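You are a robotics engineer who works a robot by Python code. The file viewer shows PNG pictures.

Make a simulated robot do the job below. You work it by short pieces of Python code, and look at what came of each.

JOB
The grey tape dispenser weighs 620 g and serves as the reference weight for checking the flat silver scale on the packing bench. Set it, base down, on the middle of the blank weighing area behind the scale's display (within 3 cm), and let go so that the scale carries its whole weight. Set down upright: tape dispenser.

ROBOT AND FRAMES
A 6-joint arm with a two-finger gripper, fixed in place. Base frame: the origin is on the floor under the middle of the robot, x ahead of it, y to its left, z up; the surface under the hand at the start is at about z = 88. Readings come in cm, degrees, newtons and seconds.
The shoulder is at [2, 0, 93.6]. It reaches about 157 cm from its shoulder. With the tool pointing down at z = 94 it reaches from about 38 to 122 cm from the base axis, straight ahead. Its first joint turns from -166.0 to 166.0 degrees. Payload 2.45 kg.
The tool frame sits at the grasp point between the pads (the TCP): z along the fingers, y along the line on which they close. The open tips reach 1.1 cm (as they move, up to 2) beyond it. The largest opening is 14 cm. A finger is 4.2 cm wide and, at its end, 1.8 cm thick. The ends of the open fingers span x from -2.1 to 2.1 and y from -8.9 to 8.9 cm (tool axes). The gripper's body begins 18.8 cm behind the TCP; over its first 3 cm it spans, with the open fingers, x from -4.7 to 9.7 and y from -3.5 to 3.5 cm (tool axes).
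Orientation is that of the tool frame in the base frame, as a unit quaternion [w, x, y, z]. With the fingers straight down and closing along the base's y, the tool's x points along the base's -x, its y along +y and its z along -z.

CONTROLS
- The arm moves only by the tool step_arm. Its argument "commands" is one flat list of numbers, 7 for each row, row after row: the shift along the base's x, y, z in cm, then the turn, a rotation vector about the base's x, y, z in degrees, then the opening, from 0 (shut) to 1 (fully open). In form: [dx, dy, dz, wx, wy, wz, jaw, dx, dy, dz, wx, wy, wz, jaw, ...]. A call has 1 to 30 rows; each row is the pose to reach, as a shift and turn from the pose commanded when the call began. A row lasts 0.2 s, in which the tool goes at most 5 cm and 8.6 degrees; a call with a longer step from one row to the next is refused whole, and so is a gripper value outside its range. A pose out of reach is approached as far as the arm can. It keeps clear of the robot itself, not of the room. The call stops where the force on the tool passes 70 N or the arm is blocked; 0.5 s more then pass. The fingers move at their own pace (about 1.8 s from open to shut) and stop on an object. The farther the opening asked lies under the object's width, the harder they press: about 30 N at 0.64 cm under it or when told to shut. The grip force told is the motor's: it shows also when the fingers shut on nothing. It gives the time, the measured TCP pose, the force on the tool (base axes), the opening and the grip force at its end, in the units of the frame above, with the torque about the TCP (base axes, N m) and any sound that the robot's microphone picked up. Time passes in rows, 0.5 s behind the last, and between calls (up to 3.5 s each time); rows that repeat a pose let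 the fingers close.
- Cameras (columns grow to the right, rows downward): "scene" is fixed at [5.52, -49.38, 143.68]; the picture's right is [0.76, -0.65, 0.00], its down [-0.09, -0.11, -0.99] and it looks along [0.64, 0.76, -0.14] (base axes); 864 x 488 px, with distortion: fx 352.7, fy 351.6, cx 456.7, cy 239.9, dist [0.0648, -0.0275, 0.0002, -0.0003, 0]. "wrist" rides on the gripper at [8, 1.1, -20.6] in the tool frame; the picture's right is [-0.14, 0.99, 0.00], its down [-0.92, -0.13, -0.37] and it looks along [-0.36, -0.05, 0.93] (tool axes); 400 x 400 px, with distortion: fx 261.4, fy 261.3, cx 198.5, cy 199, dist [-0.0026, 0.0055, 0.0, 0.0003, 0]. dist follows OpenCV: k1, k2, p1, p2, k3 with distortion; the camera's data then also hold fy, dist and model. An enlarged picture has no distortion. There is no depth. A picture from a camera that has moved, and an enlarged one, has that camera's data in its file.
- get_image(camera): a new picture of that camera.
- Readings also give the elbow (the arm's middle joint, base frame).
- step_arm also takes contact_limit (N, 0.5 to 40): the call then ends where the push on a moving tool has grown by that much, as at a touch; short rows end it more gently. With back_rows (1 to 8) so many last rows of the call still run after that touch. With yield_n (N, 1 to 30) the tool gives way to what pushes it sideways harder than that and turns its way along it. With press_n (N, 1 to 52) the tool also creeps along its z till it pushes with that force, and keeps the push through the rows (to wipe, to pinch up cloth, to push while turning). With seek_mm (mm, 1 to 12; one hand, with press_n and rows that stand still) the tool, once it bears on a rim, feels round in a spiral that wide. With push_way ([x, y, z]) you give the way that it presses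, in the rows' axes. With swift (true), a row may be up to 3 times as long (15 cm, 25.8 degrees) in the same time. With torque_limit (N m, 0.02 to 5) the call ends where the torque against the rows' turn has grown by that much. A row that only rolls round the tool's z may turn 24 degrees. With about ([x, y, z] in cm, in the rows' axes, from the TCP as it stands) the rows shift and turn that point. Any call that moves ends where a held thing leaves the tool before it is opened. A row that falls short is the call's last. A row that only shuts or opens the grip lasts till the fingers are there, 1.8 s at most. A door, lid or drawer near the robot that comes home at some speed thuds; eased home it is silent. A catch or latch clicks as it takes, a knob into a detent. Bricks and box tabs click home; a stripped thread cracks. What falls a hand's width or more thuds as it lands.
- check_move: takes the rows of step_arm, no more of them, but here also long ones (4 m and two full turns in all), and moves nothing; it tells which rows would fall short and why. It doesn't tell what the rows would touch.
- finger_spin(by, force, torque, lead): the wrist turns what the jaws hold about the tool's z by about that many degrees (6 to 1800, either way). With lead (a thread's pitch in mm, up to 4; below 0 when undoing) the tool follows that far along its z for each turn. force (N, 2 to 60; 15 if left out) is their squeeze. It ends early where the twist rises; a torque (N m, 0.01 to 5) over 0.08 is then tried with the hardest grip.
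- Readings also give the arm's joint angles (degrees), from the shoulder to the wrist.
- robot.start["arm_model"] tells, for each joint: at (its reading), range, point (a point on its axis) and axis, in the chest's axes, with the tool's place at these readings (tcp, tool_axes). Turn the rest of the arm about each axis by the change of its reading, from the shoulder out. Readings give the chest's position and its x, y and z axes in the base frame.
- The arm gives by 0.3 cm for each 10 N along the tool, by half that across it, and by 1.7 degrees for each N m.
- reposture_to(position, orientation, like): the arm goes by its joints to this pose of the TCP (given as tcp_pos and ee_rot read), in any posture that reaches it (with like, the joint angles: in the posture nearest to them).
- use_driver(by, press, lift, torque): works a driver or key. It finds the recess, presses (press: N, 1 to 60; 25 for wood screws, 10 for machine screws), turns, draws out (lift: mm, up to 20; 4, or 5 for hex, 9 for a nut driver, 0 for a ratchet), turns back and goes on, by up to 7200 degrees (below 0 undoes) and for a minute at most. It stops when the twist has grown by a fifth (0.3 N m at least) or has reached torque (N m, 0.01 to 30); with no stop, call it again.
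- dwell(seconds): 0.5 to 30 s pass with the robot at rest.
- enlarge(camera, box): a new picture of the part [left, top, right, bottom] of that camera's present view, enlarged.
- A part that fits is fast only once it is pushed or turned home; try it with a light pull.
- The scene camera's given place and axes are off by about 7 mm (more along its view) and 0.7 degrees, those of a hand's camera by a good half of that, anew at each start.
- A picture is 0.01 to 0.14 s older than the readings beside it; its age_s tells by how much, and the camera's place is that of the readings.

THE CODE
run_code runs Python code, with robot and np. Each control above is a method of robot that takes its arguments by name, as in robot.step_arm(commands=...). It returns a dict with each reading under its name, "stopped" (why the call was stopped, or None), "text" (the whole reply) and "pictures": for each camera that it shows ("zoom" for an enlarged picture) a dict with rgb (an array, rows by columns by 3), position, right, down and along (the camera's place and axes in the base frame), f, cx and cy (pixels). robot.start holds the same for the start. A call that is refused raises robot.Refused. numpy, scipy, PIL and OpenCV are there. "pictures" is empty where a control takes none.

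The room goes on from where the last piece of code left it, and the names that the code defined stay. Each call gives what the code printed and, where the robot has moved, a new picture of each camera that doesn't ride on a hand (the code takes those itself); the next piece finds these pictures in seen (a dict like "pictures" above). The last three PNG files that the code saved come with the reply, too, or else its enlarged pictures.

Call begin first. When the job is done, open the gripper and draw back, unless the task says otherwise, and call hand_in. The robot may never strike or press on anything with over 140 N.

Request:
begin()

```text
The code runs in /workdir/runs/start0.
time: 0.0
tcp_pos: [80.12, -16.75, 111.26]
ee_rot: [0.001, 0.001, 1.0, -0.001]
contact_force: [0.1, 0.4, -0.1]
torque: [0.02, -0.02, -0.01]
gripper_width: 14.02
finger_force: 0.1
joint angles: [12.1, 18.4, 0.0, 92.5, 0.0, 69.0, -12.1]
elbow: [28.19, -5.63, 158.41]
chest position: [-0.03, 0.03, 93.64]
chest axes: [[1.0, 0.0, -0.0001], [0.0, 1.0, 0.0], [0.0001, 0.0, 1.0]]
at 0 s; pictures: scene
```

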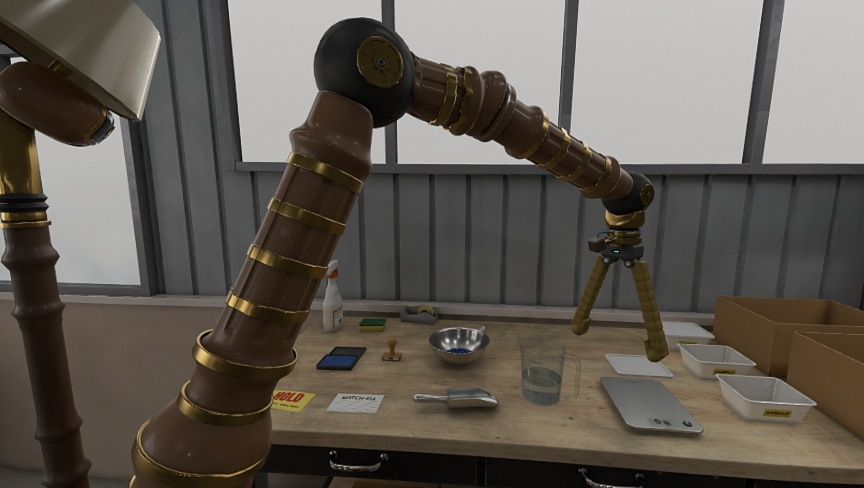

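```python
from PIL import Image
import json
print({k:(v if k not in ('pictures','text') else None) for k,v in robot.start.items()})
def save(p,name,scale=1):
    im=Image.fromarray(p['rgb'].astype(np.uint8))
    if scale!=1: im=im.resize((int(im.width*scale),int(im.height*scale)),Image.LANCZOS)
    im.save(name)
def info(p): print({k:v for k,v in p.items() if k!='rgb'}, p['rgb'].shape)
r=robot.enlarge(camera='scene',box=[370,280,470,350]); z1=r['pictures']['zoom']; save(z1,'a.png'); info(z1)
r=robot.enlarge(camera='scene',box=[570,340,730,450]); z2=r['pictures']['zoom']; save(z2,'b.png'); info(z2)
r=robot.get_image(camera='wrist'); w0=r['pictures']['wrist']; save(w0,'c.png',2); info(w0)
info(robot.start['pictures']['scene'])
```

```text
{'stopped': None, 'text': None, 'time': 0.0, 'tcp_pos': [80.12, -16.75, 111.26], 'ee_rot': [0.001, 0.001, 1.0, -0.001], 'contact_force': [0.1, 0.4, -0.1], 'torque': [0.02, -0.02, -0.01], 'gripper_width': 14.02, 'finger_force': 0.1, 'joint angles': [12.1, 18.4, 0.0, 92.5, 0.0, 69.0, -12.1], 'elbow': [28.19, -5.63, 158.41], 'chest position': [-0.03, 0.03, 93.64], 'chest axes': [[1.0, 0.0, -0.0001], [0.0, 1.0, 0.0], [0.0001, 0.0, 1.0]], 'pictures': None, 'arm_model': {'at': [12.1, 18.43, 0.0, 92.54, 0.0, 69.03, -12.09], 'range': [[-164.0, 164.0], [-84.0, 118.0], [0.0, 0.0], [2.0, 147.0], [-164.0, 164.0], [-115.0, 115.0], [-172.0, 172.0]], 'point': [[1.99, 0.0, -21.69], [1.99, 0.0, 0.03], [8.48, -1.39, 19.95], [28.08, -5.59, 64.92], [45.83, -9.4, 63.11], [79.98, -16.71, 49.73], [79.98, -16.71, 42.73]], 'axis': [[0.0001, 0.0, -1.0], [0.2095, 0.9778, 0.0], [0.0, 0.0, 0.0], [0.2095, 0.9778, 0.0], [0.9131, -0.1957, -0.3578], [0.2095, 0.9778, 0.0], [0.0001, -0.0001, -1.0]], 'slides': [False, False, False, False, False, False, False], 'tcp': [79.98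, -16.71, 17.73], 'tool_axes': [[-1.0, 0.0, -0.0001], [0.0, 1.0, -0.0001], [0.0001, -0.0001, -1.0]]}}
{'position': array([  5.52, -49.38, 143.68]), 'right': array([ 0.7629, -0.6466,  0.    ]), 'down': array([-0.0919, -0.1085, -0.9898]), 'along': array([ 0.64  ,  0.7551, -0.1422]), 'f': 2461.1, 'cx': 686.7, 'cy': -279.4, 'age_s': 0.024} (486, 864, 3)
{'position': array([  5.52, -49.38, 143.68]), 'right': array([ 0.7629, -0.6466,  0.    ]), 'down': array([-0.0919, -0.1085, -0.9898]), 'along': array([ 0.64  ,  0.7551, -0.1422]), 'f': 1581.5, 'cx': -411.5, 'cy': -437.1, 'age_s': 0.024} (486, 864, 3)
{'position': array([ 71.9 , -15.63, 131.96]), 'right': array([0.1368, 0.9906, 0.0013]), 'down': array([ 0.9206, -0.1276,  0.369 ]), 'along': array([ 0.3657, -0.0492, -0.9294]), 'f': 261.4, 'cx': 198.5, 'cy': 199.0, 'fy': 261.3, 'dist': array([-0.0026,  0.0055,  0.    ,  0.0003,  0.    ]), 'model': 'radial', 'age_s': 0.031} (400, 400, 3)
{'position': array([  5.52, -49.38, 143.68]), 'right': array([ 0.7629, -0.6466,  0.    ]), 'down': array([-0.0919, -0.1085, -0.9898]), 'along': array([ 0.64  ,  0.7551, -0.1422]), 'f': 352.7, 'cx': 456.7, 'cy': 239.9, 'fy': 351.6, 'dist': array([ 0.0648, -0.0275,  0.0002, -0.0003,  0.    ]), 'model': 'radial', 'age_s': 0.024} (488, 864, 3)
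at 0 s; pictures: a.png, b.png, c.png
```

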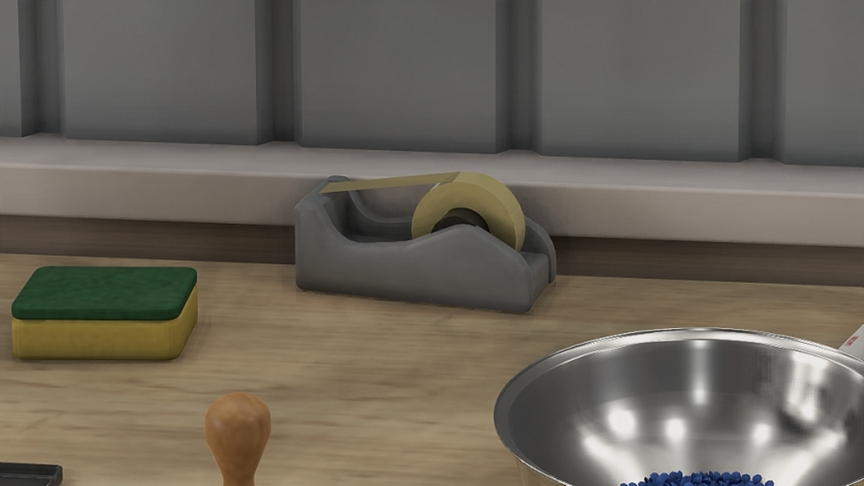

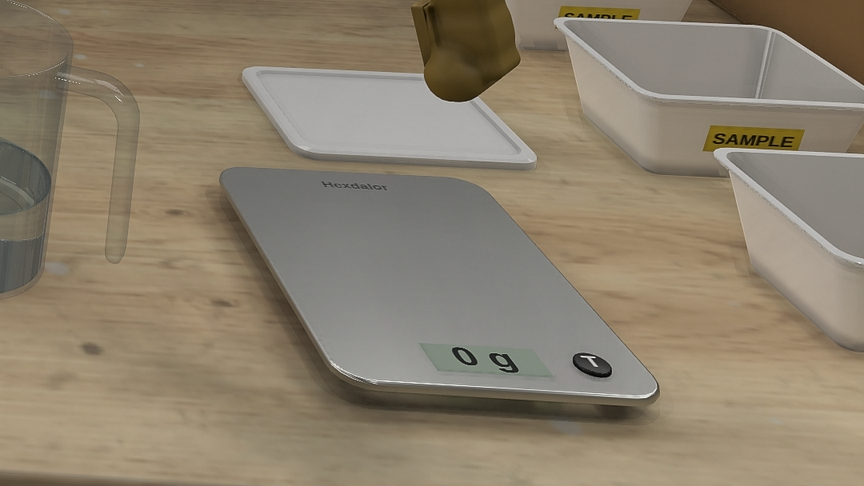

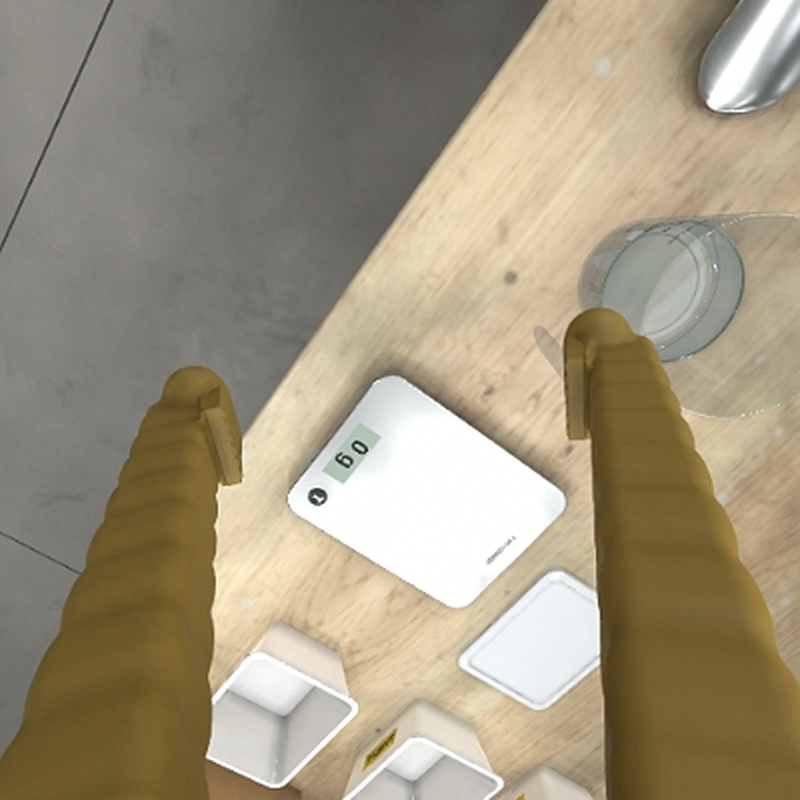

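```python
import cv2
def ray(p,u,v):
    f=p['f']; fy=p.get('fy',f)
    if 'dist' in p:
        K=np.array([[f,0,p['cx']],[0,fy,p['cy']],[0,0,1.]])
        x,y=cv2.undistortPoints(np.array([[[u,v]]],float),K,np.array(p['dist'],float))[0,0]
    else: x,y=(u-p['cx'])/f,(v-p['cy'])/fy
    d=x*np.array(p['right'])+y*np.array(p['down'])+np.array(p['along'])
    return np.array(p['position'],float),d/np.linalg.norm(d)
def onz(p,u,v,z):
    o,d=ray(p,u,v); return o+d*(z-o[2])/d[2]
def proj(p,X):
    X=np.array(X,float)-p['position']
    c=np.array([X@p['right'],X@p['down'],X@p['along']])
    K=np.array([[p['f'],0,p['cx']],[0,p.get('fy',p['f']),p['cy']],[0,0,1.]])
    return cv2.projectPoints(c[None],np.zeros(3),np.zeros(3),K,np.array(p.get('dist',np.zeros(5)),float))[0][0,0]
def tri(*obs):
    A=np.zeros((3,3));b=np.zeros(3);rs=[]
    for p,u,v in obs:
        o,d=ray(p,u,v);M=np.eye(3)-np.outer(d,d);A+=M;b+=M@o;rs.append((o,M))
    X=np.linalg.solve(A,b)
    return X,[round(float(np.linalg.norm(M@(X-o))),2) for o,M in rs]
np.set_printoptions(precision=2,suppress=True)
for uv in [(298,288),(528,311),(556,278)]: print(onz(z1,*uv,88))
print('T',tri((z2,592,362),(w0,317/2,496/2)))
print('logo',tri((z2,355,185),(w0,501/2,550/2)))
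print('disp',tri((z2,486,360),(w0,352/2,453/2)))
for uv in [(388,370),(572,502),(460,614),(281,500)]: print(onz(w0,uv[0]/2,uv[1]/2,90))
s0=robot.start['pictures']['scene']
for n,uv in dict(jug=(541,400),bowl=(459,358),spray=(333,332),sponge=(372,330),stamp=(391,360),edge1=(300,432),edge2=(800,465),wall1=(400,318),wall2=(640,330)).items(): print(n,onz(s0,*uv,88))
```

```text
[80.43 75.72 88.  ]
[88.94 63.66 88.  ]
[93.46 66.86 88.  ]
T (array([ 96.26, -25.74,  90.29]), [0.9, 0.9])
logo (array([105.35,  -9.29,  89.62]), [0.81, 0.81])
disp (array([ 92.62, -21.9 ,  89.88]), [0.85, 0.85])
[ 85.78 -18.26  90.  ]
[101.07  -3.03  90.  ]
[113.11 -14.69  90.  ]
[ 97.1  -30.01  90.  ]
jug [79.46  3.25 88.  ]
bowl [77.94 34.87 88.  ]
spray [54.66 83.52 88.  ]
sponge [66.99 75.24 88.  ]
stamp [60.15 48.37 88.  ]
edge1 [27.17 31.88 88.  ]
edge2 [101.63 -43.36  88.  ]
wall1 [82.28 79.34 88.  ]
wall2 [148.73   7.19  88.  ]
at 0 s; pictures: none, as the robot has not moved
```

```python
from scipy.spatial.transform import Rotation as Rot
def q2R(q): return Rot.from_quat([q[1],q[2],q[3],q[0]])
R0=Rot.from_matrix(np.array([[-1,0,0],[0,1,0],[0,0,-1.]]).T)
def Ryaw(a): return Rot.from_euler('z',a,degrees=True)*R0
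cmd={'p':np.array(robot.start['tcp_pos'],float),'R':q2R(robot.start['ee_rot']),'j':1.0}
last=robot.start
def show(r):
    print({k:r.get(k) for k in ('stopped','time','tcp_pos','ee_rot','contact_force','torque','gripper_width','finger_force','joint angles')})
    extra=[l for l in r['text'].split('\n') if not any(l.startswith(k) for k in ('time','tcp_pos','ee_rot','contact_force','torque','gripper_width','finger_force','joint angles','elbow','chest'))]
    if extra: print(extra)
def rows_to(p,R,j,v=3.0,w=6.0,hold=1):
    dp=np.array(p,float)-cmd['p']; rv=(R*cmd['R'].inv()).as_rotvec(degrees=True)
    n=max(1,int(np.ceil(max(np.linalg.norm(dp)/v,np.linalg.norm(rv)/w))))
    rows=[list(dp*(i+1)/n)+list(rv*(i+1)/n)+[j] for i in range(n)]
    return rows+[rows[-1]]*hold
def go(p,R=None,j=None,v=3.0,w=6.0,hold=1,**kw):
    global last
    R=cmd['R'] if R is None else R; j=cmd['j'] if j is None else j
    rows=rows_to(p,R,j,v,w,hold)
    assert len(rows)<=30,len(rows)
    r=robot.step_arm(commands=[float(x) for row in rows for x in row],**kw)
    cmd['j']=j
    if r['stopped']: cmd['p']=np.array(r['tcp_pos'],float); cmd['R']=q2R(r['ee_rot'])
    else: cmd['p']=np.array(p,float); cmd['R']=R
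    last=r; show(r); return r
def wrist(): return robot.get_image(camera='wrist')['pictures']['wrist']
r=robot.enlarge(camera='wrist',box=[130,175,300,315]); ws0=r['pictures']['zoom']; save(ws0,'a.png'); info(ws0)
go([80,-16.75,125],Ryaw(0))
go([72,20,125],Ryaw(20))
go([72,54,122],Ryaw(40))
w1=wrist(); save(w1,'b.png',2); info(w1)
```

```text
{'position': array([ 71.9 , -15.63, 131.96]), 'right': array([0.14, 0.99, 0.  ]), 'down': array([ 0.92, -0.13,  0.37]), 'along': array([ 0.37, -0.05, -0.93]), 'f': 615.0, 'cx': 161.1, 'cy': 91.5, 'age_s': 0.031} (400, 400, 3)
{'stopped': None, 'time': 1.4, 'tcp_pos': [79.98, -16.58, 125.08], 'ee_rot': [0.001, 0.001, 1.0, -0.001], 'contact_force': [-0.3, 0.5, 0.7], 'torque': [0.0, 0.05, 0.0], 'gripper_width': 14.02, 'finger_force': 0.0, 'joint angles': [12.1, 16.5, 0.0, 80.9, 0.0, 82.6, -12.1]}
["joints allow a turn about the tool's z of: [180.0, -160.0]"]
{'stopped': None, 'time': 4.6, 'tcp_pos': [71.88, 20.01, 125.18], 'ee_rot': [-0.001, -0.173, 0.985, -0.003], 'contact_force': [0.6, 0.3, -0.4], 'torque': [-0.02, 0.01, 0.02], 'gripper_width': 14.02, 'finger_force': 0.0, 'joint angles': [-16.1, 10.6, 0.0, 88.9, -0.3, 80.5, -3.8]}
["joints allow a turn about the tool's z of: [170.0, -160.0]"]
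{'stopped': None, 'time': 7.3, 'tcp_pos': [71.8, 54.12, 121.94], 'ee_rot': [-0.003, -0.343, 0.939, 0.0], 'contact_force': [0.7, -0.2, -0.8], 'torque': [-0.01, 0.03, 0.02], 'gripper_width': 14.02, 'finger_force': 0.0, 'joint angles': [-37.7, 24.3, 0.0, 72.1, 0.0, 83.8, -2.4]}
["joints allow a turn about the tool's z of: [170.0, -170.0]"]
{'position': array([ 64.99,  49.73, 142.65]), 'right': array([-0.53,  0.85, -0.  ]), 'down': array([0.79, 0.5 , 0.37]), 'along': array([ 0.31,  0.2 , -0.93]), 'f': 261.4, 'cx': 198.5, 'cy': 199.0, 'fy': 261.3, 'dist': array([-0.  ,  0.01,  0.  ,  0.  ,  0.  ]), 'model': 'radial', 'age_s': 0.043} (400, 400, 3)
at 7 s; pictures: scene, a.png, b.png
```

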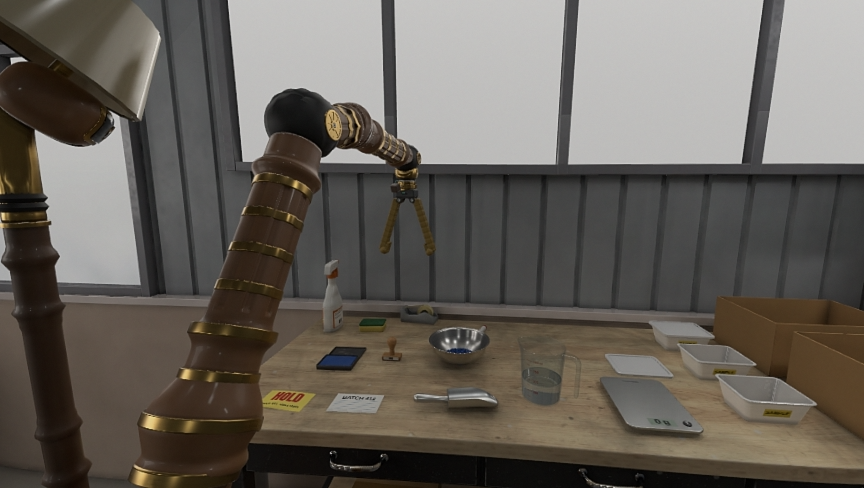

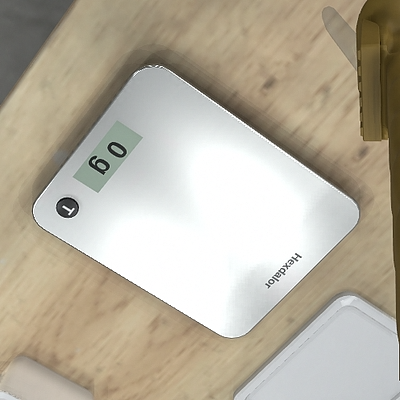

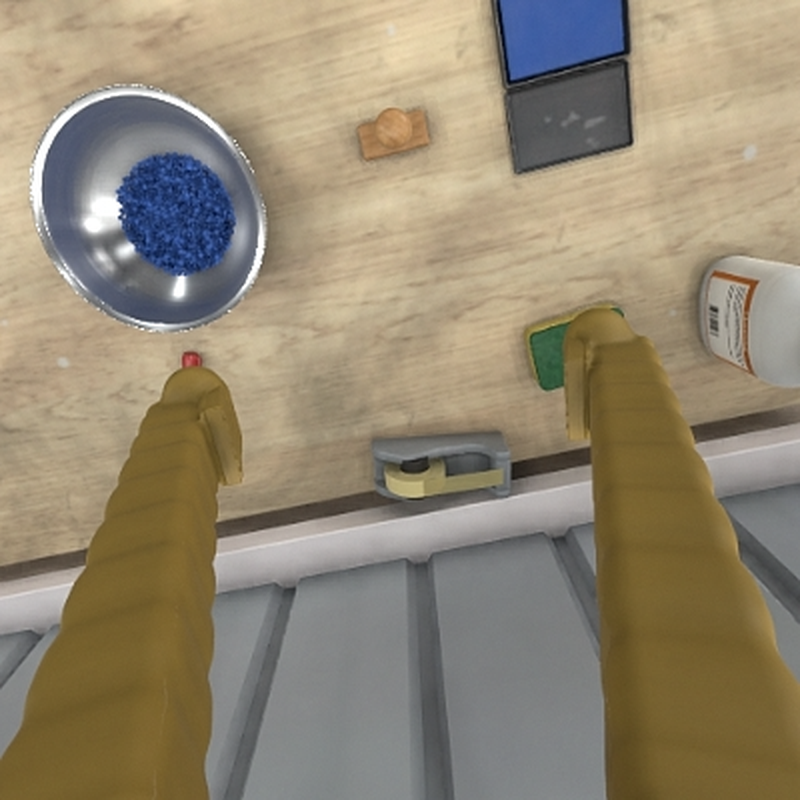

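```python
r=robot.enlarge(camera='wrist',box=[170,190,280,300]); wz1=r['pictures']['zoom']; save(wz1,'a.png',2); info(wz1)
r=robot.enlarge(camera='scene',box=[340,270,520,370]); z3=r['pictures']['zoom']; save(z3,'b.png'); info(z3)
for uv in [(373,440),(502,433)]: print(onz(w1,uv[0]/2,uv[1]/2,88))
for uv in [(0,567),(220,522),(550,455),(799,408)]: print('edge',onz(w1,uv[0]/2,uv[1]/2,88))
```

```text
{'position': array([ 64.99,  49.73, 142.65]), 'right': array([-0.53,  0.85, -0.  ]), 'down': array([0.79, 0.5 , 0.37]), 'along': array([ 0.31,  0.2 , -0.93]), 'f': 950.1, 'cx': 103.7, 'cy': 32.5, 'age_s': 0.043} (400, 400, 3)
{'position': array([  5.52, -49.38, 143.68]), 'right': array([ 0.76, -0.65,  0.  ]), 'down': array([-0.09, -0.11, -0.99]), 'along': array([ 0.64,  0.76, -0.14]), 'f': 1703.1, 'cx': 559.1, 'cy': -141.6, 'age_s': 0.035} (486, 864, 3)
[89.07 61.63 88.  ]
[80.36 73.75 88.  ]
edge [130.19  30.47  88.  ]
edge [108.84  51.45  88.  ]
edge [79.65 80.21 88.  ]
edge [ 59.93 100.27  88.  ]
at 7 s; pictures: a.png, b.png
```

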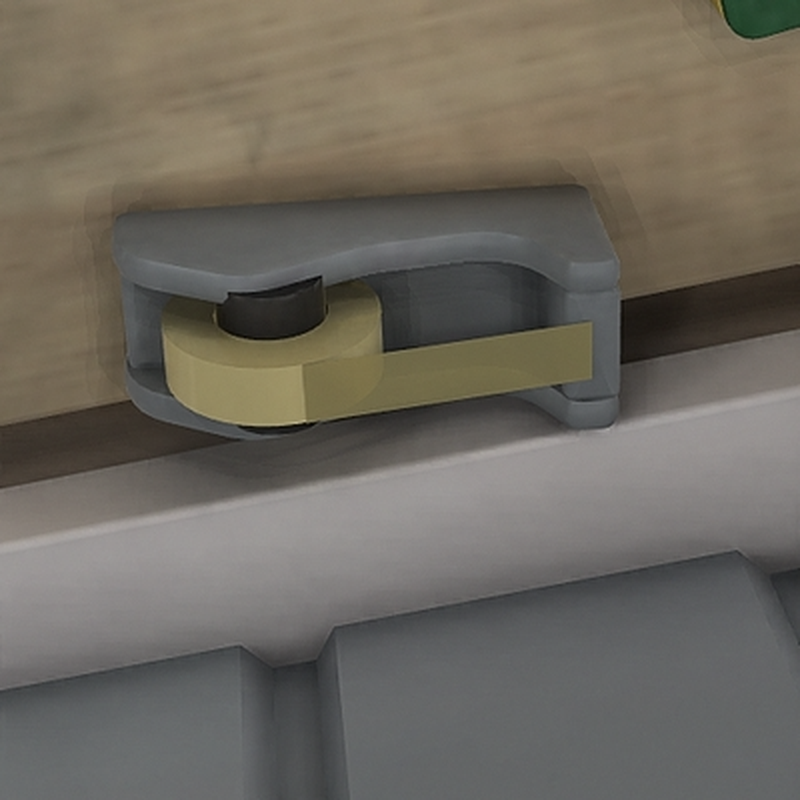

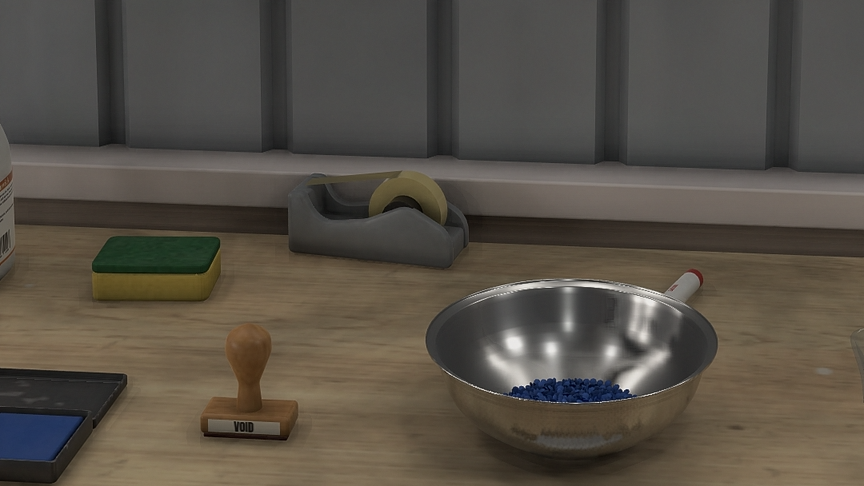

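```python
n=np.array([0.705,0.709,0])
def tri2(*obs):
    A=[];b=[]
    for p,u,v in obs:
        o,d=ray(p,u,v); o2=np.array([o@n,o[2]]); d2=np.array([d@n,d[2]]); m=np.array([-d2[1],d2[0]]); m/=np.linalg.norm(m); A.append(m); b.append(m@o2)
    return np.linalg.lstsq(np.array(A),np.array(b),rcond=None)[0]
print('table edge',tri2((z3,560,245),(wz1,0,425/2)))
print('ledge bottom',tri2((z3,560,219),(wz1,0,488/2)))
print('ledge top front',tri2((z3,560,183),(wz1,0,548/2)))
print('wall base',tri2((z3,560,161),(wz1,0,690/2)))
print('front L',tri((z1,298,288),(wz1,585/2,187/2)))
print('front R',tri((z1,528,311),(wz1,117/2,215/2)))
print('tape start',tri((z1,455,179),(wz1,302/2,367/2)))
print('tape end',tri((z1,321,191),(wz1,591/2,322/2)))
```

```text
table edge [112.86  88.34]
ledge bottom [113.98  90.32]
ledge top front [113.99  93.65]
wall base [118.89  94.06]
front L (array([79.59, 73.36, 88.95]), [0.49, 0.49])
front R (array([88.03, 61.51, 89.07]), [0.57, 0.57])
tape start (array([86.43, 66.8 , 96.01]), [0.39, 0.39])
tape end (array([81.42, 73.59, 94.54]), [0.44, 0.44])
at 7 s; pictures: none, as the robot has not moved
```

```python
go([76,58,116],Ryaw(125),j=0.6,w=6)
w2=wrist(); save(w2,'a.png',2); info(w2)
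```

```text
{'stopped': None, 'time': 10.9, 'tcp_pos': [75.76, 58.03, 116.02], 'ee_rot': [0.002, 0.887, -0.461, 0.002], 'contact_force': [0.9, 0.6, 0.3], 'torque': [0.02, 0.02, 0.02], 'gripper_width': 8.4, 'finger_force': 0.0, 'joint angles': [-38.3, 29.7, 0.0, 69.4, -0.3, 81.0, -86.7]}
["joints allow a turn about the tool's z of: [260.0, -80.0]"]
{'position': array([ 79.56,  50.89, 136.57]), 'right': array([-0.89, -0.46,  0.  ]), 'down': array([-0.43,  0.83,  0.36]), 'along': array([-0.17,  0.32, -0.93]), 'f': 261.4, 'cx': 198.5, 'cy': 199.0, 'fy': 261.3, 'dist': array([-0.  ,  0.01,  0.  ,  0.  ,  0.  ]), 'model': 'radial', 'age_s': 0.043} (400, 400, 3)
at 11 s; pictures: scene, a.png
```

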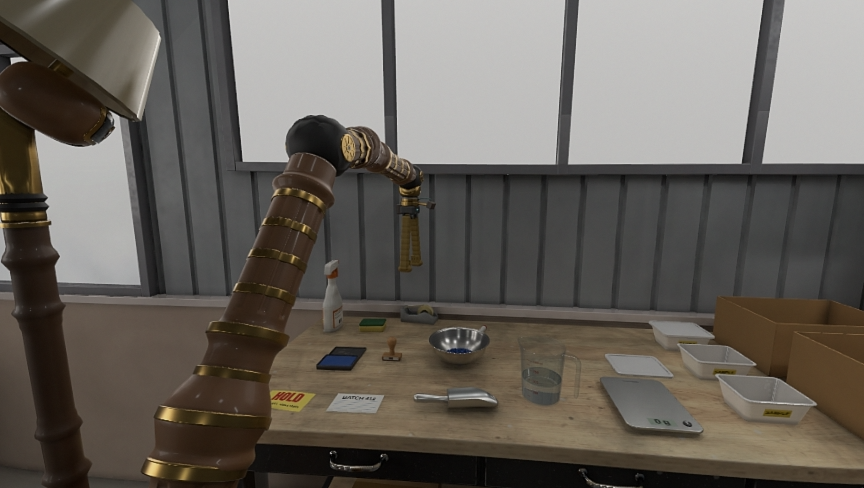

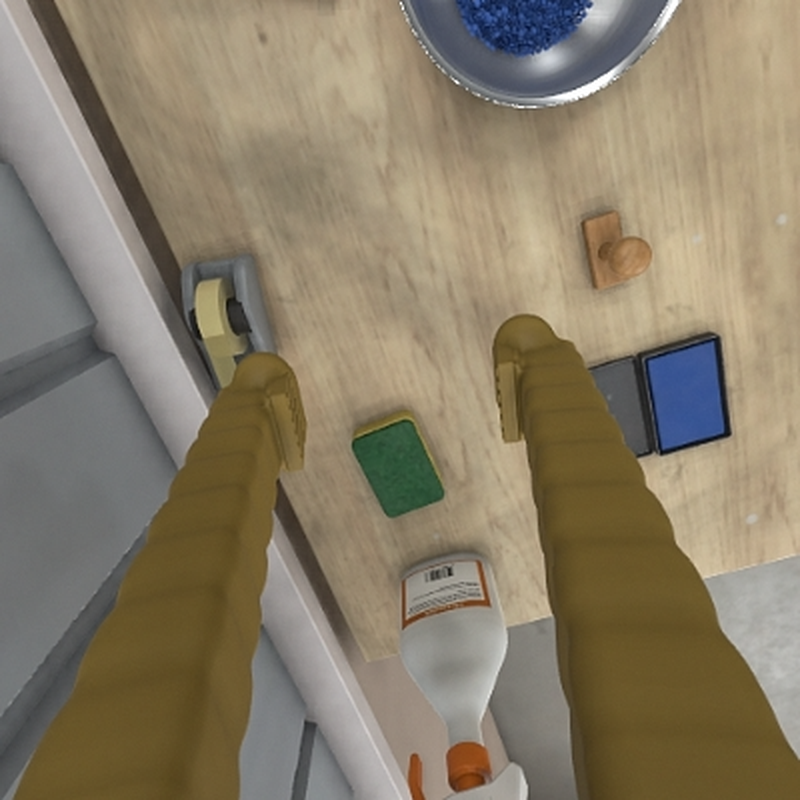

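```python
go([85.5,66.5,107],Ryaw(125),j=0.6,v=1.5,contact_limit=8)
w3=wrist(); save(w3,'a.png',2); info(w3)
r=robot.enlarge(camera='wrist',box=[130,130,270,270]); wz3=r['pictures']['zoom']; save(wz3,'b.png',2); info(wz3)
r=robot.enlarge(camera='scene',box=[340,180,520,340]); z4=r['pictures']['zoom']; save(z4,'c.png'); info(z4)
```

```text
{'stopped': None, 'time': 17.7, 'tcp_pos': [85.48, 66.59, 106.98], 'ee_rot': [0.002, 0.887, -0.461, 0.002], 'contact_force': [-1.1, 0.0, -0.3], 'torque': [0.0, 0.01, 0.0], 'gripper_width': 8.4, 'finger_force': 0.0, 'joint angles': [-38.6, 43.3, 0.0, 53.9, -0.3, 82.9, -86.3]}
["joints allow a turn about the tool's z of: [250.0, -80.0]"]
{'position': array([ 89.01,  59.35, 127.63]), 'right': array([-0.89, -0.45,  0.  ]), 'down': array([-0.42,  0.83,  0.36]), 'along': array([-0.17,  0.32, -0.93]), 'f': 261.4, 'cx': 198.5, 'cy': 199.0, 'fy': 261.3, 'dist': array([-0.  ,  0.01,  0.  ,  0.  ,  0.  ]), 'model': 'radial', 'age_s': 0.025} (400, 400, 3)
{'position': array([ 89.01,  59.35, 127.63]), 'right': array([-0.89, -0.45,  0.  ]), 'down': array([-0.42,  0.83,  0.36]), 'along': array([-0.17,  0.32, -0.93]), 'f': 746.5, 'cx': 195.7, 'cy': 197.0, 'age_s': 0.025} (400, 400, 3)
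{'position': array([  5.52, -49.38, 143.68]), 'right': array([ 0.76, -0.65,  0.  ]), 'down': array([-0.09, -0.11, -0.99]), 'along': array([ 0.64,  0.76, -0.14]), 'f': 1073.3, 'cx': 512.1, 'cy': 182.3, 'age_s': 0.018} (486, 864, 3)
at 18 s; pictures: scene, a.png, b.png, c.png
```

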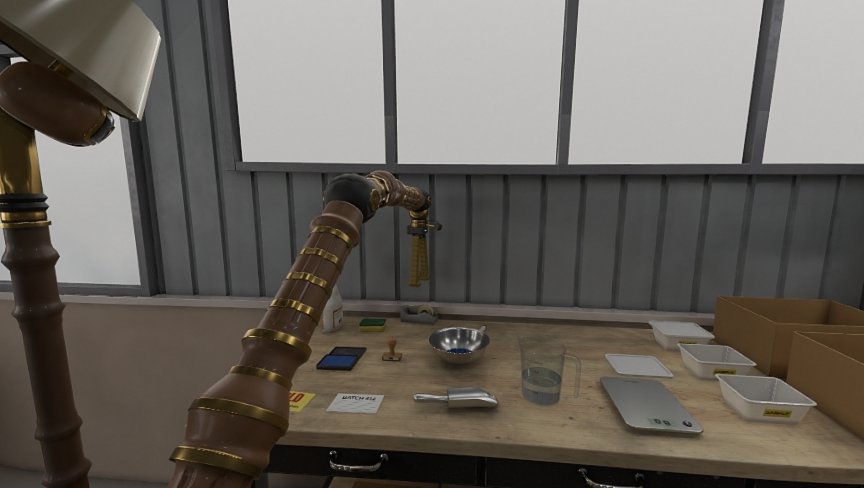

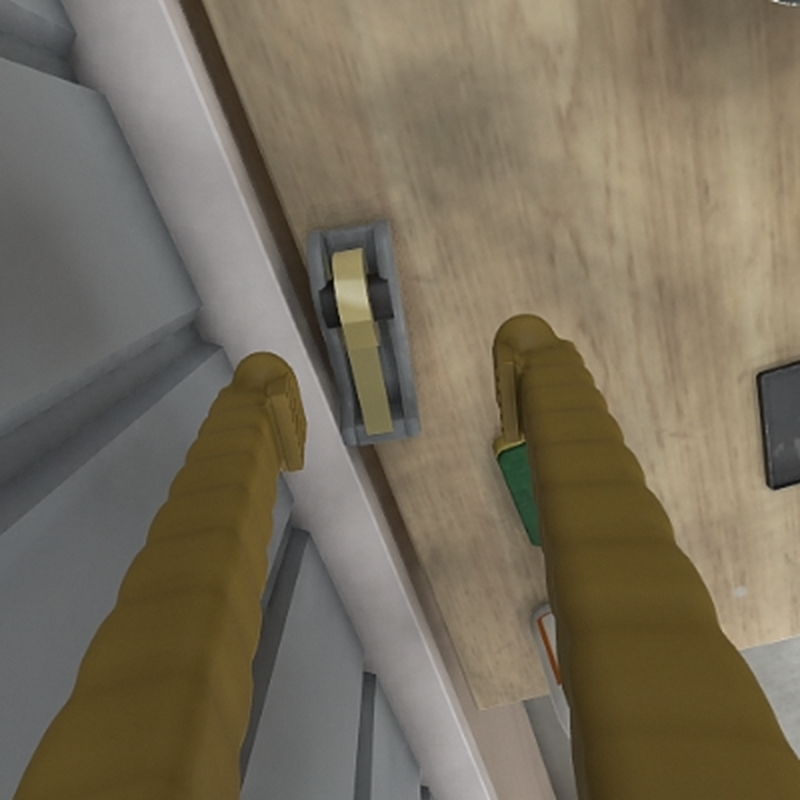

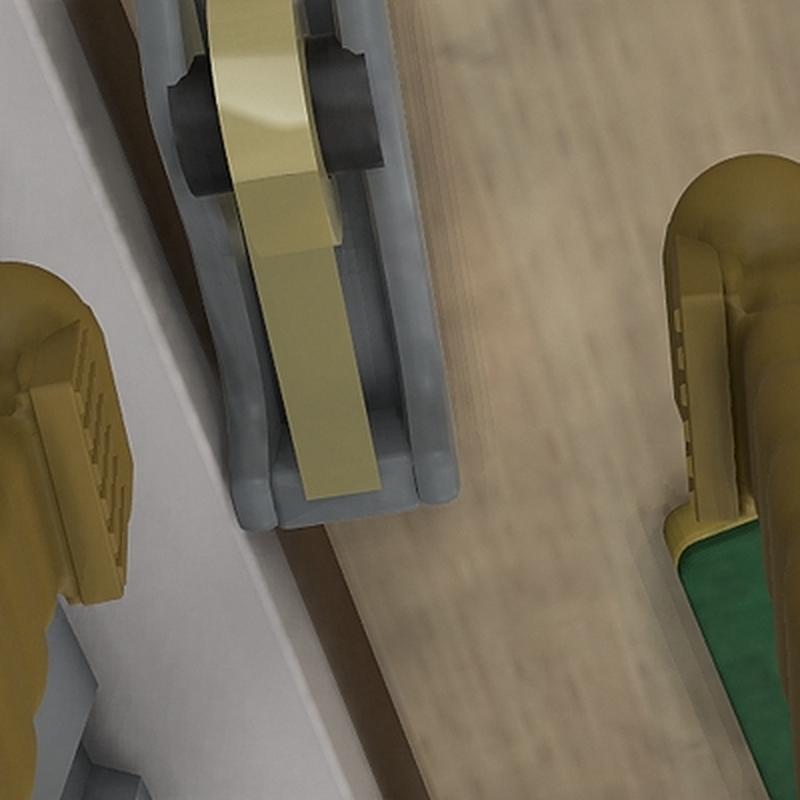

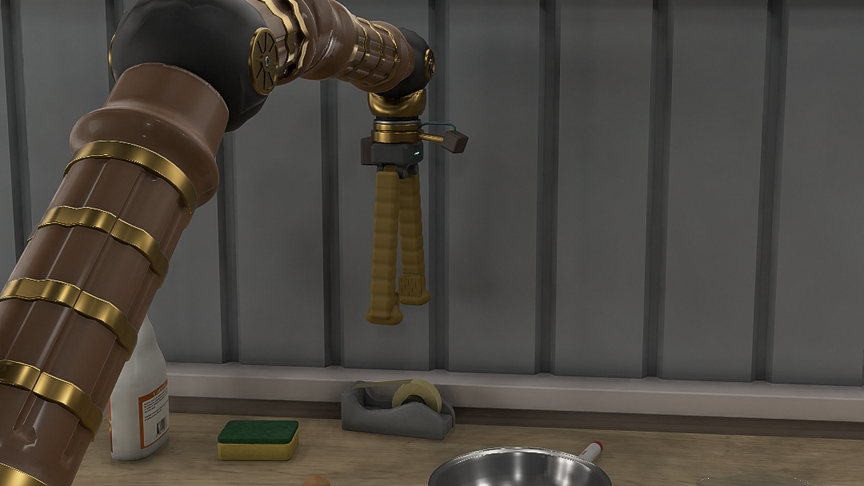

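```python
r=robot.enlarge(camera='wrist',box=[115,100,245,230]); wz4=r['pictures']['zoom']; save(wz4,'a.png',2); info(wz4)
for nm,o in {'tape end front':[(wz1,591/2,322/2),(wz3,380/2,490/2)],
 'tape end back':[(wz1,591/2,379/2),(wz3,306/2,499/2)],
 'tape start front':[(wz1,302/2,367/2),(wz3,320/2,171/2)],
 'tape start back':[(wz1,305/2,424/2),(wz3,234/2,181/2)]}.items():
    X,e=tri(*o); print(nm,X,e,X@n)
print('table edge',tri2((wz3,326/2,528/2),(wz1,0,425/2)))
print('ledge bottom',tri2((wz3,280/2,535/2),(wz1,0,488/2)))
print('ledge top front',tri2((wz3,258/2,600/2),(wz1,0,548/2)))
print('wall base',tri2((w3,197/2,305/2),(wz1,0,690/2)))
print('table edge pts',onz(w3,203/2,0,88),onz(w3,478/2,709/2,88))
```

```text
{'position': array([ 89.01,  59.35, 127.63]), 'right': array([-0.89, -0.45,  0.  ]), 'down': array([-0.42,  0.83,  0.36]), 'along': array([-0.17,  0.32, -0.93]), 'f': 803.5, 'cx': 256.8, 'cy': 304.6, 'age_s': 0.025} (400, 400, 3)
tape end front [82.07 73.64 93.79] [0.1, 0.1] 110.06556968413857
tape end back [83.6  74.73 93.8 ] [0.13, 0.13] 111.92613714829535
tape start front [87.04 66.69 95.52] [0.12, 0.12] 108.64174561640854
tape start back [88.61 67.79 95.43] [0.15, 0.15] 110.53626023267472
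table edge [112.66  88.67]
ledge bottom [113.39  91.26]
ledge top front [114.01  93.62]
wall base [119.48  93.3 ]
table edge pts [104.99  54.78  88.  ] [ 58.25 100.77  88.  ]
at 18 s; pictures: a.png
```

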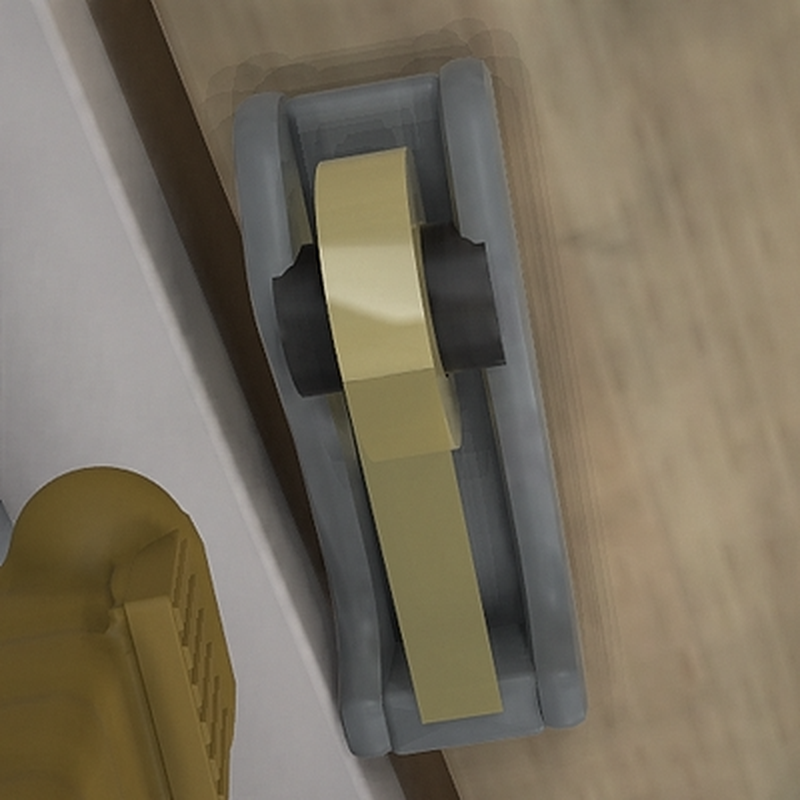

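```python
C0=np.array([(82.07+83.6)/2,(73.64+74.73)/2,0]); C1=np.array([(87.04+88.61)/2,(66.69+67.79)/2,0])
a=(C1-C0)/np.linalg.norm(C1-C0); b=np.array([-a[1],a[0],0]); print(a,b,np.degrees(np.arctan2(b[1],b[0])))
def ab(X): X=np.array(X); return np.array([(X-C0)@a,(X-C0)@b,X[2],X@n])
for nm,(u,v,z) in {'cut back':(343,748,93.5),'cut front':(586,718,93.5),'cut end':(470,742,93.5),'roll back':(235,100,90.5),'roll front':(488,65,90.5),'roll end':(360,82,90.5),'hub back':(249,300,93.3),'hub front':(527,290,93.3)}.items(): print(nm,ab(onz(wz4,u/2,v/2,z)))
for uv in [(0,0),(45,0),(330,700)]: print('ledge',ab(onz(wz4,uv[0]/2,uv[1]/2,93.5)))
def onb(p,u,v,bb):
    o,d=ray(p,u,v); t=(bb-(o-C0)@b)/(d@b); return o+t*d
print('profile wrist')
for uv in [(117,215),(585,187),(125,268),(180,283),(240,290),(320,268),(400,250),(490,243),(540,256),(580,278),(615,278)]: print(uv,ab(onb(wz1,uv[0]/2,uv[1]/2,-2.65)))
print('profile scene')
for uv in [(298,288),(528,311),(530,280),(510,248),(470,226),(420,238),(370,245),(340,235),(320,208),(298,205)]: print(uv,ab(onb(z1,*uv,-2.65)))
```

```text
[ 0.58 -0.81  0.  ] [0.81 0.58 0.  ] 35.69734073490983
cut back [ -0.39   2.87  93.5  113.89]
cut front [ -0.48  -2.9   93.5  108.21]
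cut end [ -0.68  -0.12  93.5  110.99]
roll back [ 14.18   2.79  90.5  111.42]
roll front [ 14.06  -2.84  90.5  105.88]
roll end [ 14.13  -0.    90.5  108.67]
hub back [ 10.26   2.88  93.3  112.15]
hub front [  9.57  -3.01  93.3  106.45]
ledge [ 16.86   6.48  93.5  114.62]
ledge [ 16.73   5.6   93.5  113.77]
ledge [  0.88   2.93  93.5  113.74]
profile wrist
(117, 215) [ 13.88  -2.65  88.6  106.1 ]
(585, 187) [ -0.88  -2.65  88.41 108.53]
(125, 268) [ 13.48  -2.65  92.24 106.17]
(180, 283) [ 11.82  -2.65  93.37 106.44]
(240, 290) [ 10.08  -2.65  93.99 106.73]
(320, 268) [  7.71  -2.65  92.9  107.12]
(400, 250) [  5.28  -2.65  92.03 107.51]
(490, 243) [  2.58  -2.65  91.89 107.96]
(540, 256) [  1.26  -2.65  92.88 108.18]
(580, 278) [  0.36  -2.65  94.36 108.32]
(615, 278) [ -0.62  -2.65  94.47 108.48]
profile scene
(298, 288) [ -1.96  -2.65  88.66 108.7 ]
(528, 311) [ 12.58  -2.65  88.61 106.31]
(530, 280) [ 12.72  -2.65  90.53 106.29]
(510, 248) [ 11.5   -2.65  92.38 106.49]
(470, 226) [  9.04  -2.65  93.52 106.9 ]
(420, 238) [  5.9   -2.65  92.5  107.41]
(370, 245) [  2.73  -2.65  91.79 107.93]
(340, 235) [  0.82  -2.65  92.24 108.25]
(320, 208) [ -0.42  -2.65  93.81 108.45]
(298, 205) [ -1.84  -2.65  93.88 108.68]
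at 18 s; pictures: none, as the robot has not moved
```

```python
def P(aa,bb,z): return C0+a*aa+b*bb+np.array([0,0,z])
go(P(-3.8,-1.2,107),Ryaw(125),j=0.06,v=1.5,hold=4)
go(P(-3.8,-1.2,99),Ryaw(125),v=1.5,contact_limit=5)
w4=wrist(); save(w4,'a.png',2); info(w4)
r=robot.enlarge(camera='wrist',box=[130,110,270,250]); wz5=r['pictures']['zoom']; save(wz5,'b.png',2); info(wz5)
r=robot.enlarge(camera='scene',box=[350,260,470,340]); z5=r['pictures']['zoom']; save(z5,'c.png'); info(z5)
```

```text
{'stopped': None, 'time': 20.2, 'tcp_pos': [79.7, 76.64, 106.98], 'ee_rot': [0.002, 0.887, -0.462, 0.001], 'contact_force': [-0.7, 0.6, -0.1], 'torque': [-0.01, -0.02, 0.02], 'gripper_width': 0.84, 'finger_force': 0.0, 'joint angles': [-44.7, 46.4, 0.0, 48.0, -0.2, 85.8, -80.2]}
['mean force: [0.09, 0.0, -0.13]', "joints allow a turn about the tool's z of: [250.0, -90.0]"]
{'stopped': None, 'time': 23.8, 'tcp_pos': [79.64, 76.73, 99.05], 'ee_rot': [0.003, 0.886, -0.463, 0.001], 'contact_force': [-0.3, -0.9, -0.2], 'torque': [0.02, -0.02, 0.0], 'gripper_width': 0.84, 'finger_force': 0.0, 'joint angles': [-44.7, 47.1, 0.0, 55.0, -0.2, 78.3, -80.2]}
["joints allow a turn about the tool's z of: [250.0, -90.0]"]
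{'position': array([ 83.37,  69.57, 119.58]), 'right': array([-0.89, -0.45,  0.  ]), 'down': array([-0.42,  0.83,  0.36]), 'along': array([-0.17,  0.32, -0.93]), 'f': 261.4, 'cx': 198.5, 'cy': 199.0, 'fy': 261.3, 'dist': array([-0.  ,  0.01,  0.  ,  0.  ,  0.  ]), 'model': 'radial', 'age_s': 0.021} (400, 400, 3)
{'position': array([ 83.37,  69.57, 119.58]), 'right': array([-0.89, -0.45,  0.  ]), 'down': array([-0.42,  0.83,  0.36]), 'along': array([-0.17,  0.32, -0.93]), 'f': 746.0, 'cx': 195.7, 'cy': 254.2, 'age_s': 0.021} (400, 400, 3)
{'position': array([  5.52, -49.38, 143.68]), 'right': array([ 0.76, -0.65,  0.  ]), 'down': array([-0.09, -0.11, -0.99]), 'along': array([ 0.64,  0.76, -0.14]), 'f': 2147.8, 'cx': 714.5, 'cy': -121.9, 'age_s': 0.047} (486, 864, 3)
at 24 s; pictures: scene, a.png, b.png, c.png
```

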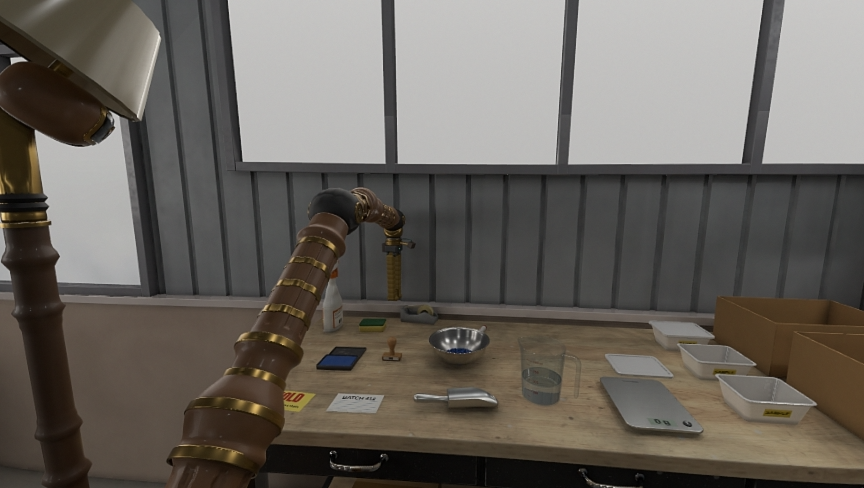

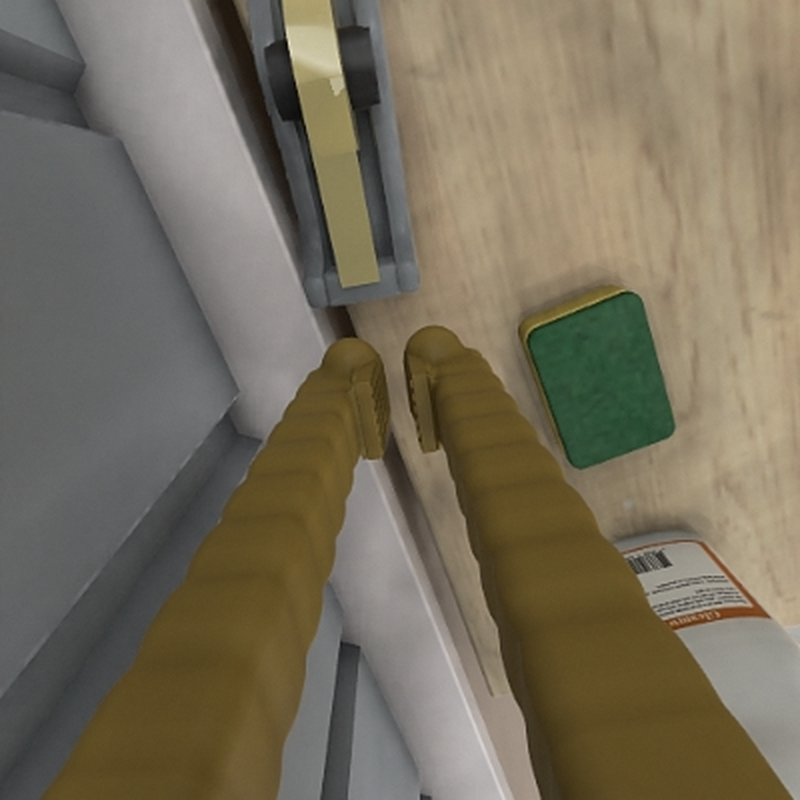

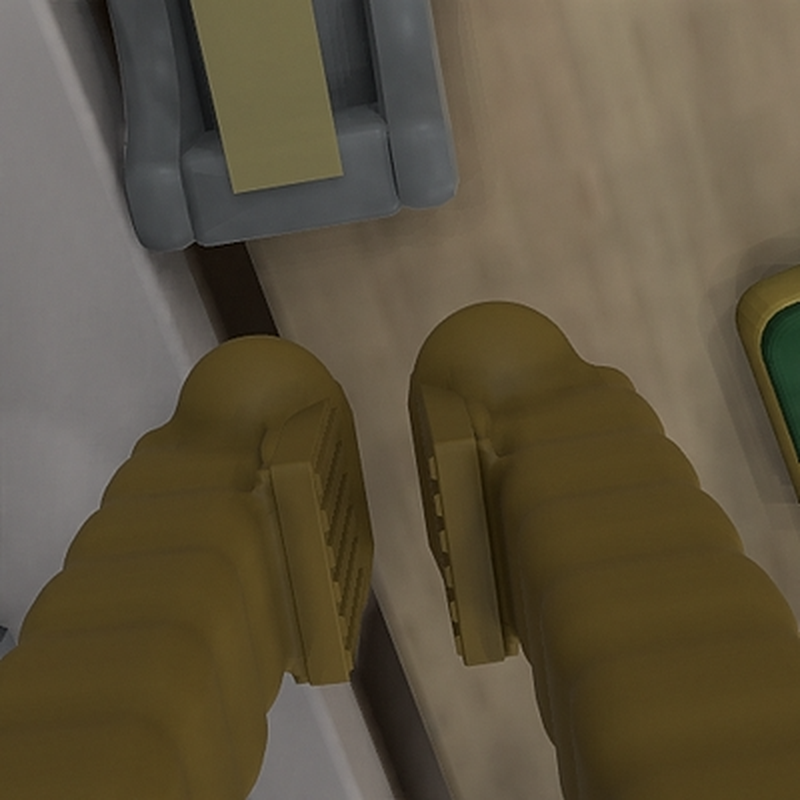

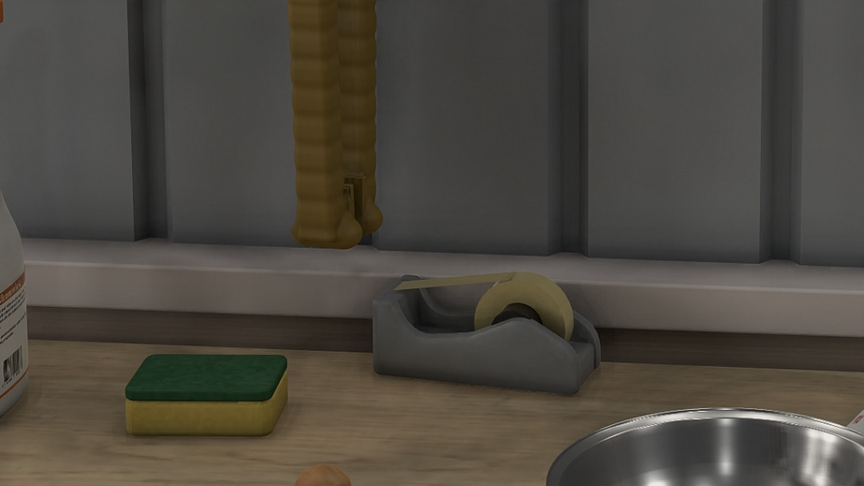

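```python
def tool2base(r,v): return np.array(r['tcp_pos'])+q2R(r['ee_rot']).apply(v)
def base2tool(r,X): return q2R(r['ee_rot']).inv().apply(np.array(X)-r['tcp_pos'])
for s in (-1,1): print(2*proj(wz5,tool2base(last,[1.2,s*1.32,1.0])))
def ontool(p,r,u,v,ax,val):
    o,d=ray(p,u,v); o=base2tool(r,o); d=q2R(r['ee_rot']).inv().apply(d); return o+d*(val-o[ax])/d[ax]
print('tips',ontool(wz5,last,258/2,418/2,2,1.0),ontool(wz5,last,495/2,384/2,2,1.0))
for uv in [(135,440),(100,485),(65,560),(15,650),(620,370),(660,420),(698,480),(742,545)]: print(uv,ontool(wz5,last,uv[0]/2,uv[1]/2,0,1.0))
for nm,o in {'tape end front':[(wz1,591/2,322/2),(wz3,380/2,490/2),(wz5,343/2,176/2)],
 'tape end back':[(wz1,591/2,379/2),(wz3,306/2,499/2),(wz5,234/2,193/2)]}.items():
    X,e=tri(*o); print(nm,ab(X),e)
for uv in [(35,0),(200,355),(355,735)]: print('ledge',ab(onz(wz5,uv[0]/2,uv[1]/2,93.4)))
for uv in [(137,240),(458,190),(300,232)]: print('cutter',ab(onz(wz5,uv[0]/2,uv[1]/2,93.4)))
```

```text
[293.15 426.77]
[466.1  403.94]
tips [ 1.41 -1.82  1.  ] [1.45 1.79 1.  ]
(135, 440) [ 1.   -3.97  2.01]
(100, 485) [ 1.   -4.17  0.06]
(65, 560) [ 1.   -4.13 -2.71]
(15, 650) [ 1.   -4.18 -5.26]
(620, 370) [1.   3.82 2.32]
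(660, 420) [ 1.    4.01 -0.3 ]
(698, 480) [ 1.    4.08 -2.76]
(742, 545) [ 1.    4.17 -4.9 ]
tape end front [  0.12  -0.98  93.93 110.01] [0.18, 0.04, 0.15]
tape end back [  0.13   0.9   93.94 111.86] [0.21, 0.07, 0.15]
ledge [  3.82   3.64  93.4  113.96]
ledge [ -2.57   2.14  93.4  113.53]
ledge [-10.74   0.63  93.4  113.38]
cutter [ -0.35   2.82  93.4  113.84]
cutter [ -0.35  -2.88  93.4  108.22]
cutter [ -0.65  -0.03  93.4  111.07]
at 24 s; pictures: none, as the robot has not moved
```

```python
go(P(-5.2,-1.95,99),Ryaw(80),j=0.01,v=1.0,w=5)
go(P(-5.2,-1.95,96.3),v=0.7,contact_limit=3)
w5=wrist(); save(w5,'a.png',2)
r=robot.enlarge(camera='wrist',box=[130,120,270,260]); wz6=r['pictures']['zoom']; save(wz6,'b.png',2)
r=robot.enlarge(camera='scene',box=[350,260,470,340]); z6=r['pictures']['zoom']; save(z6,'c.png')
```

```text
{'stopped': None, 'time': 26.2, 'tcp_pos': [78.1, 77.39, 99.04], 'ee_rot': [-0.003, -0.642, 0.767, -0.001], 'contact_force': [-0.1, -0.2, 0.8], 'torque': [0.02, 0.05, 0.02], 'gripper_width': 0.0, 'finger_force': 27.1, 'joint angles': [-45.5, 46.4, 0.0, 56.3, -0.2, 77.6, -34.3]}
["joints allow a turn about the tool's z of: [200.0, -130.0]"]
{'stopped': None, 'time': 27.7, 'tcp_pos': [78.14, 77.37, 96.24], 'ee_rot': [-0.003, -0.643, 0.766, -0.001], 'contact_force': [0.6, -1.2, 0.3], 'torque': [0.01, -0.01, -0.04], 'gripper_width': 0.0, 'finger_force': 27.1, 'joint angles': [-45.5, 46.9, 0.0, 58.2, -0.2, 75.3, -34.4]}
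["joints allow a turn about the tool's z of: [200.0, -130.0]"]
at 28 s; pictures: scene, a.png, b.png, c.png
```

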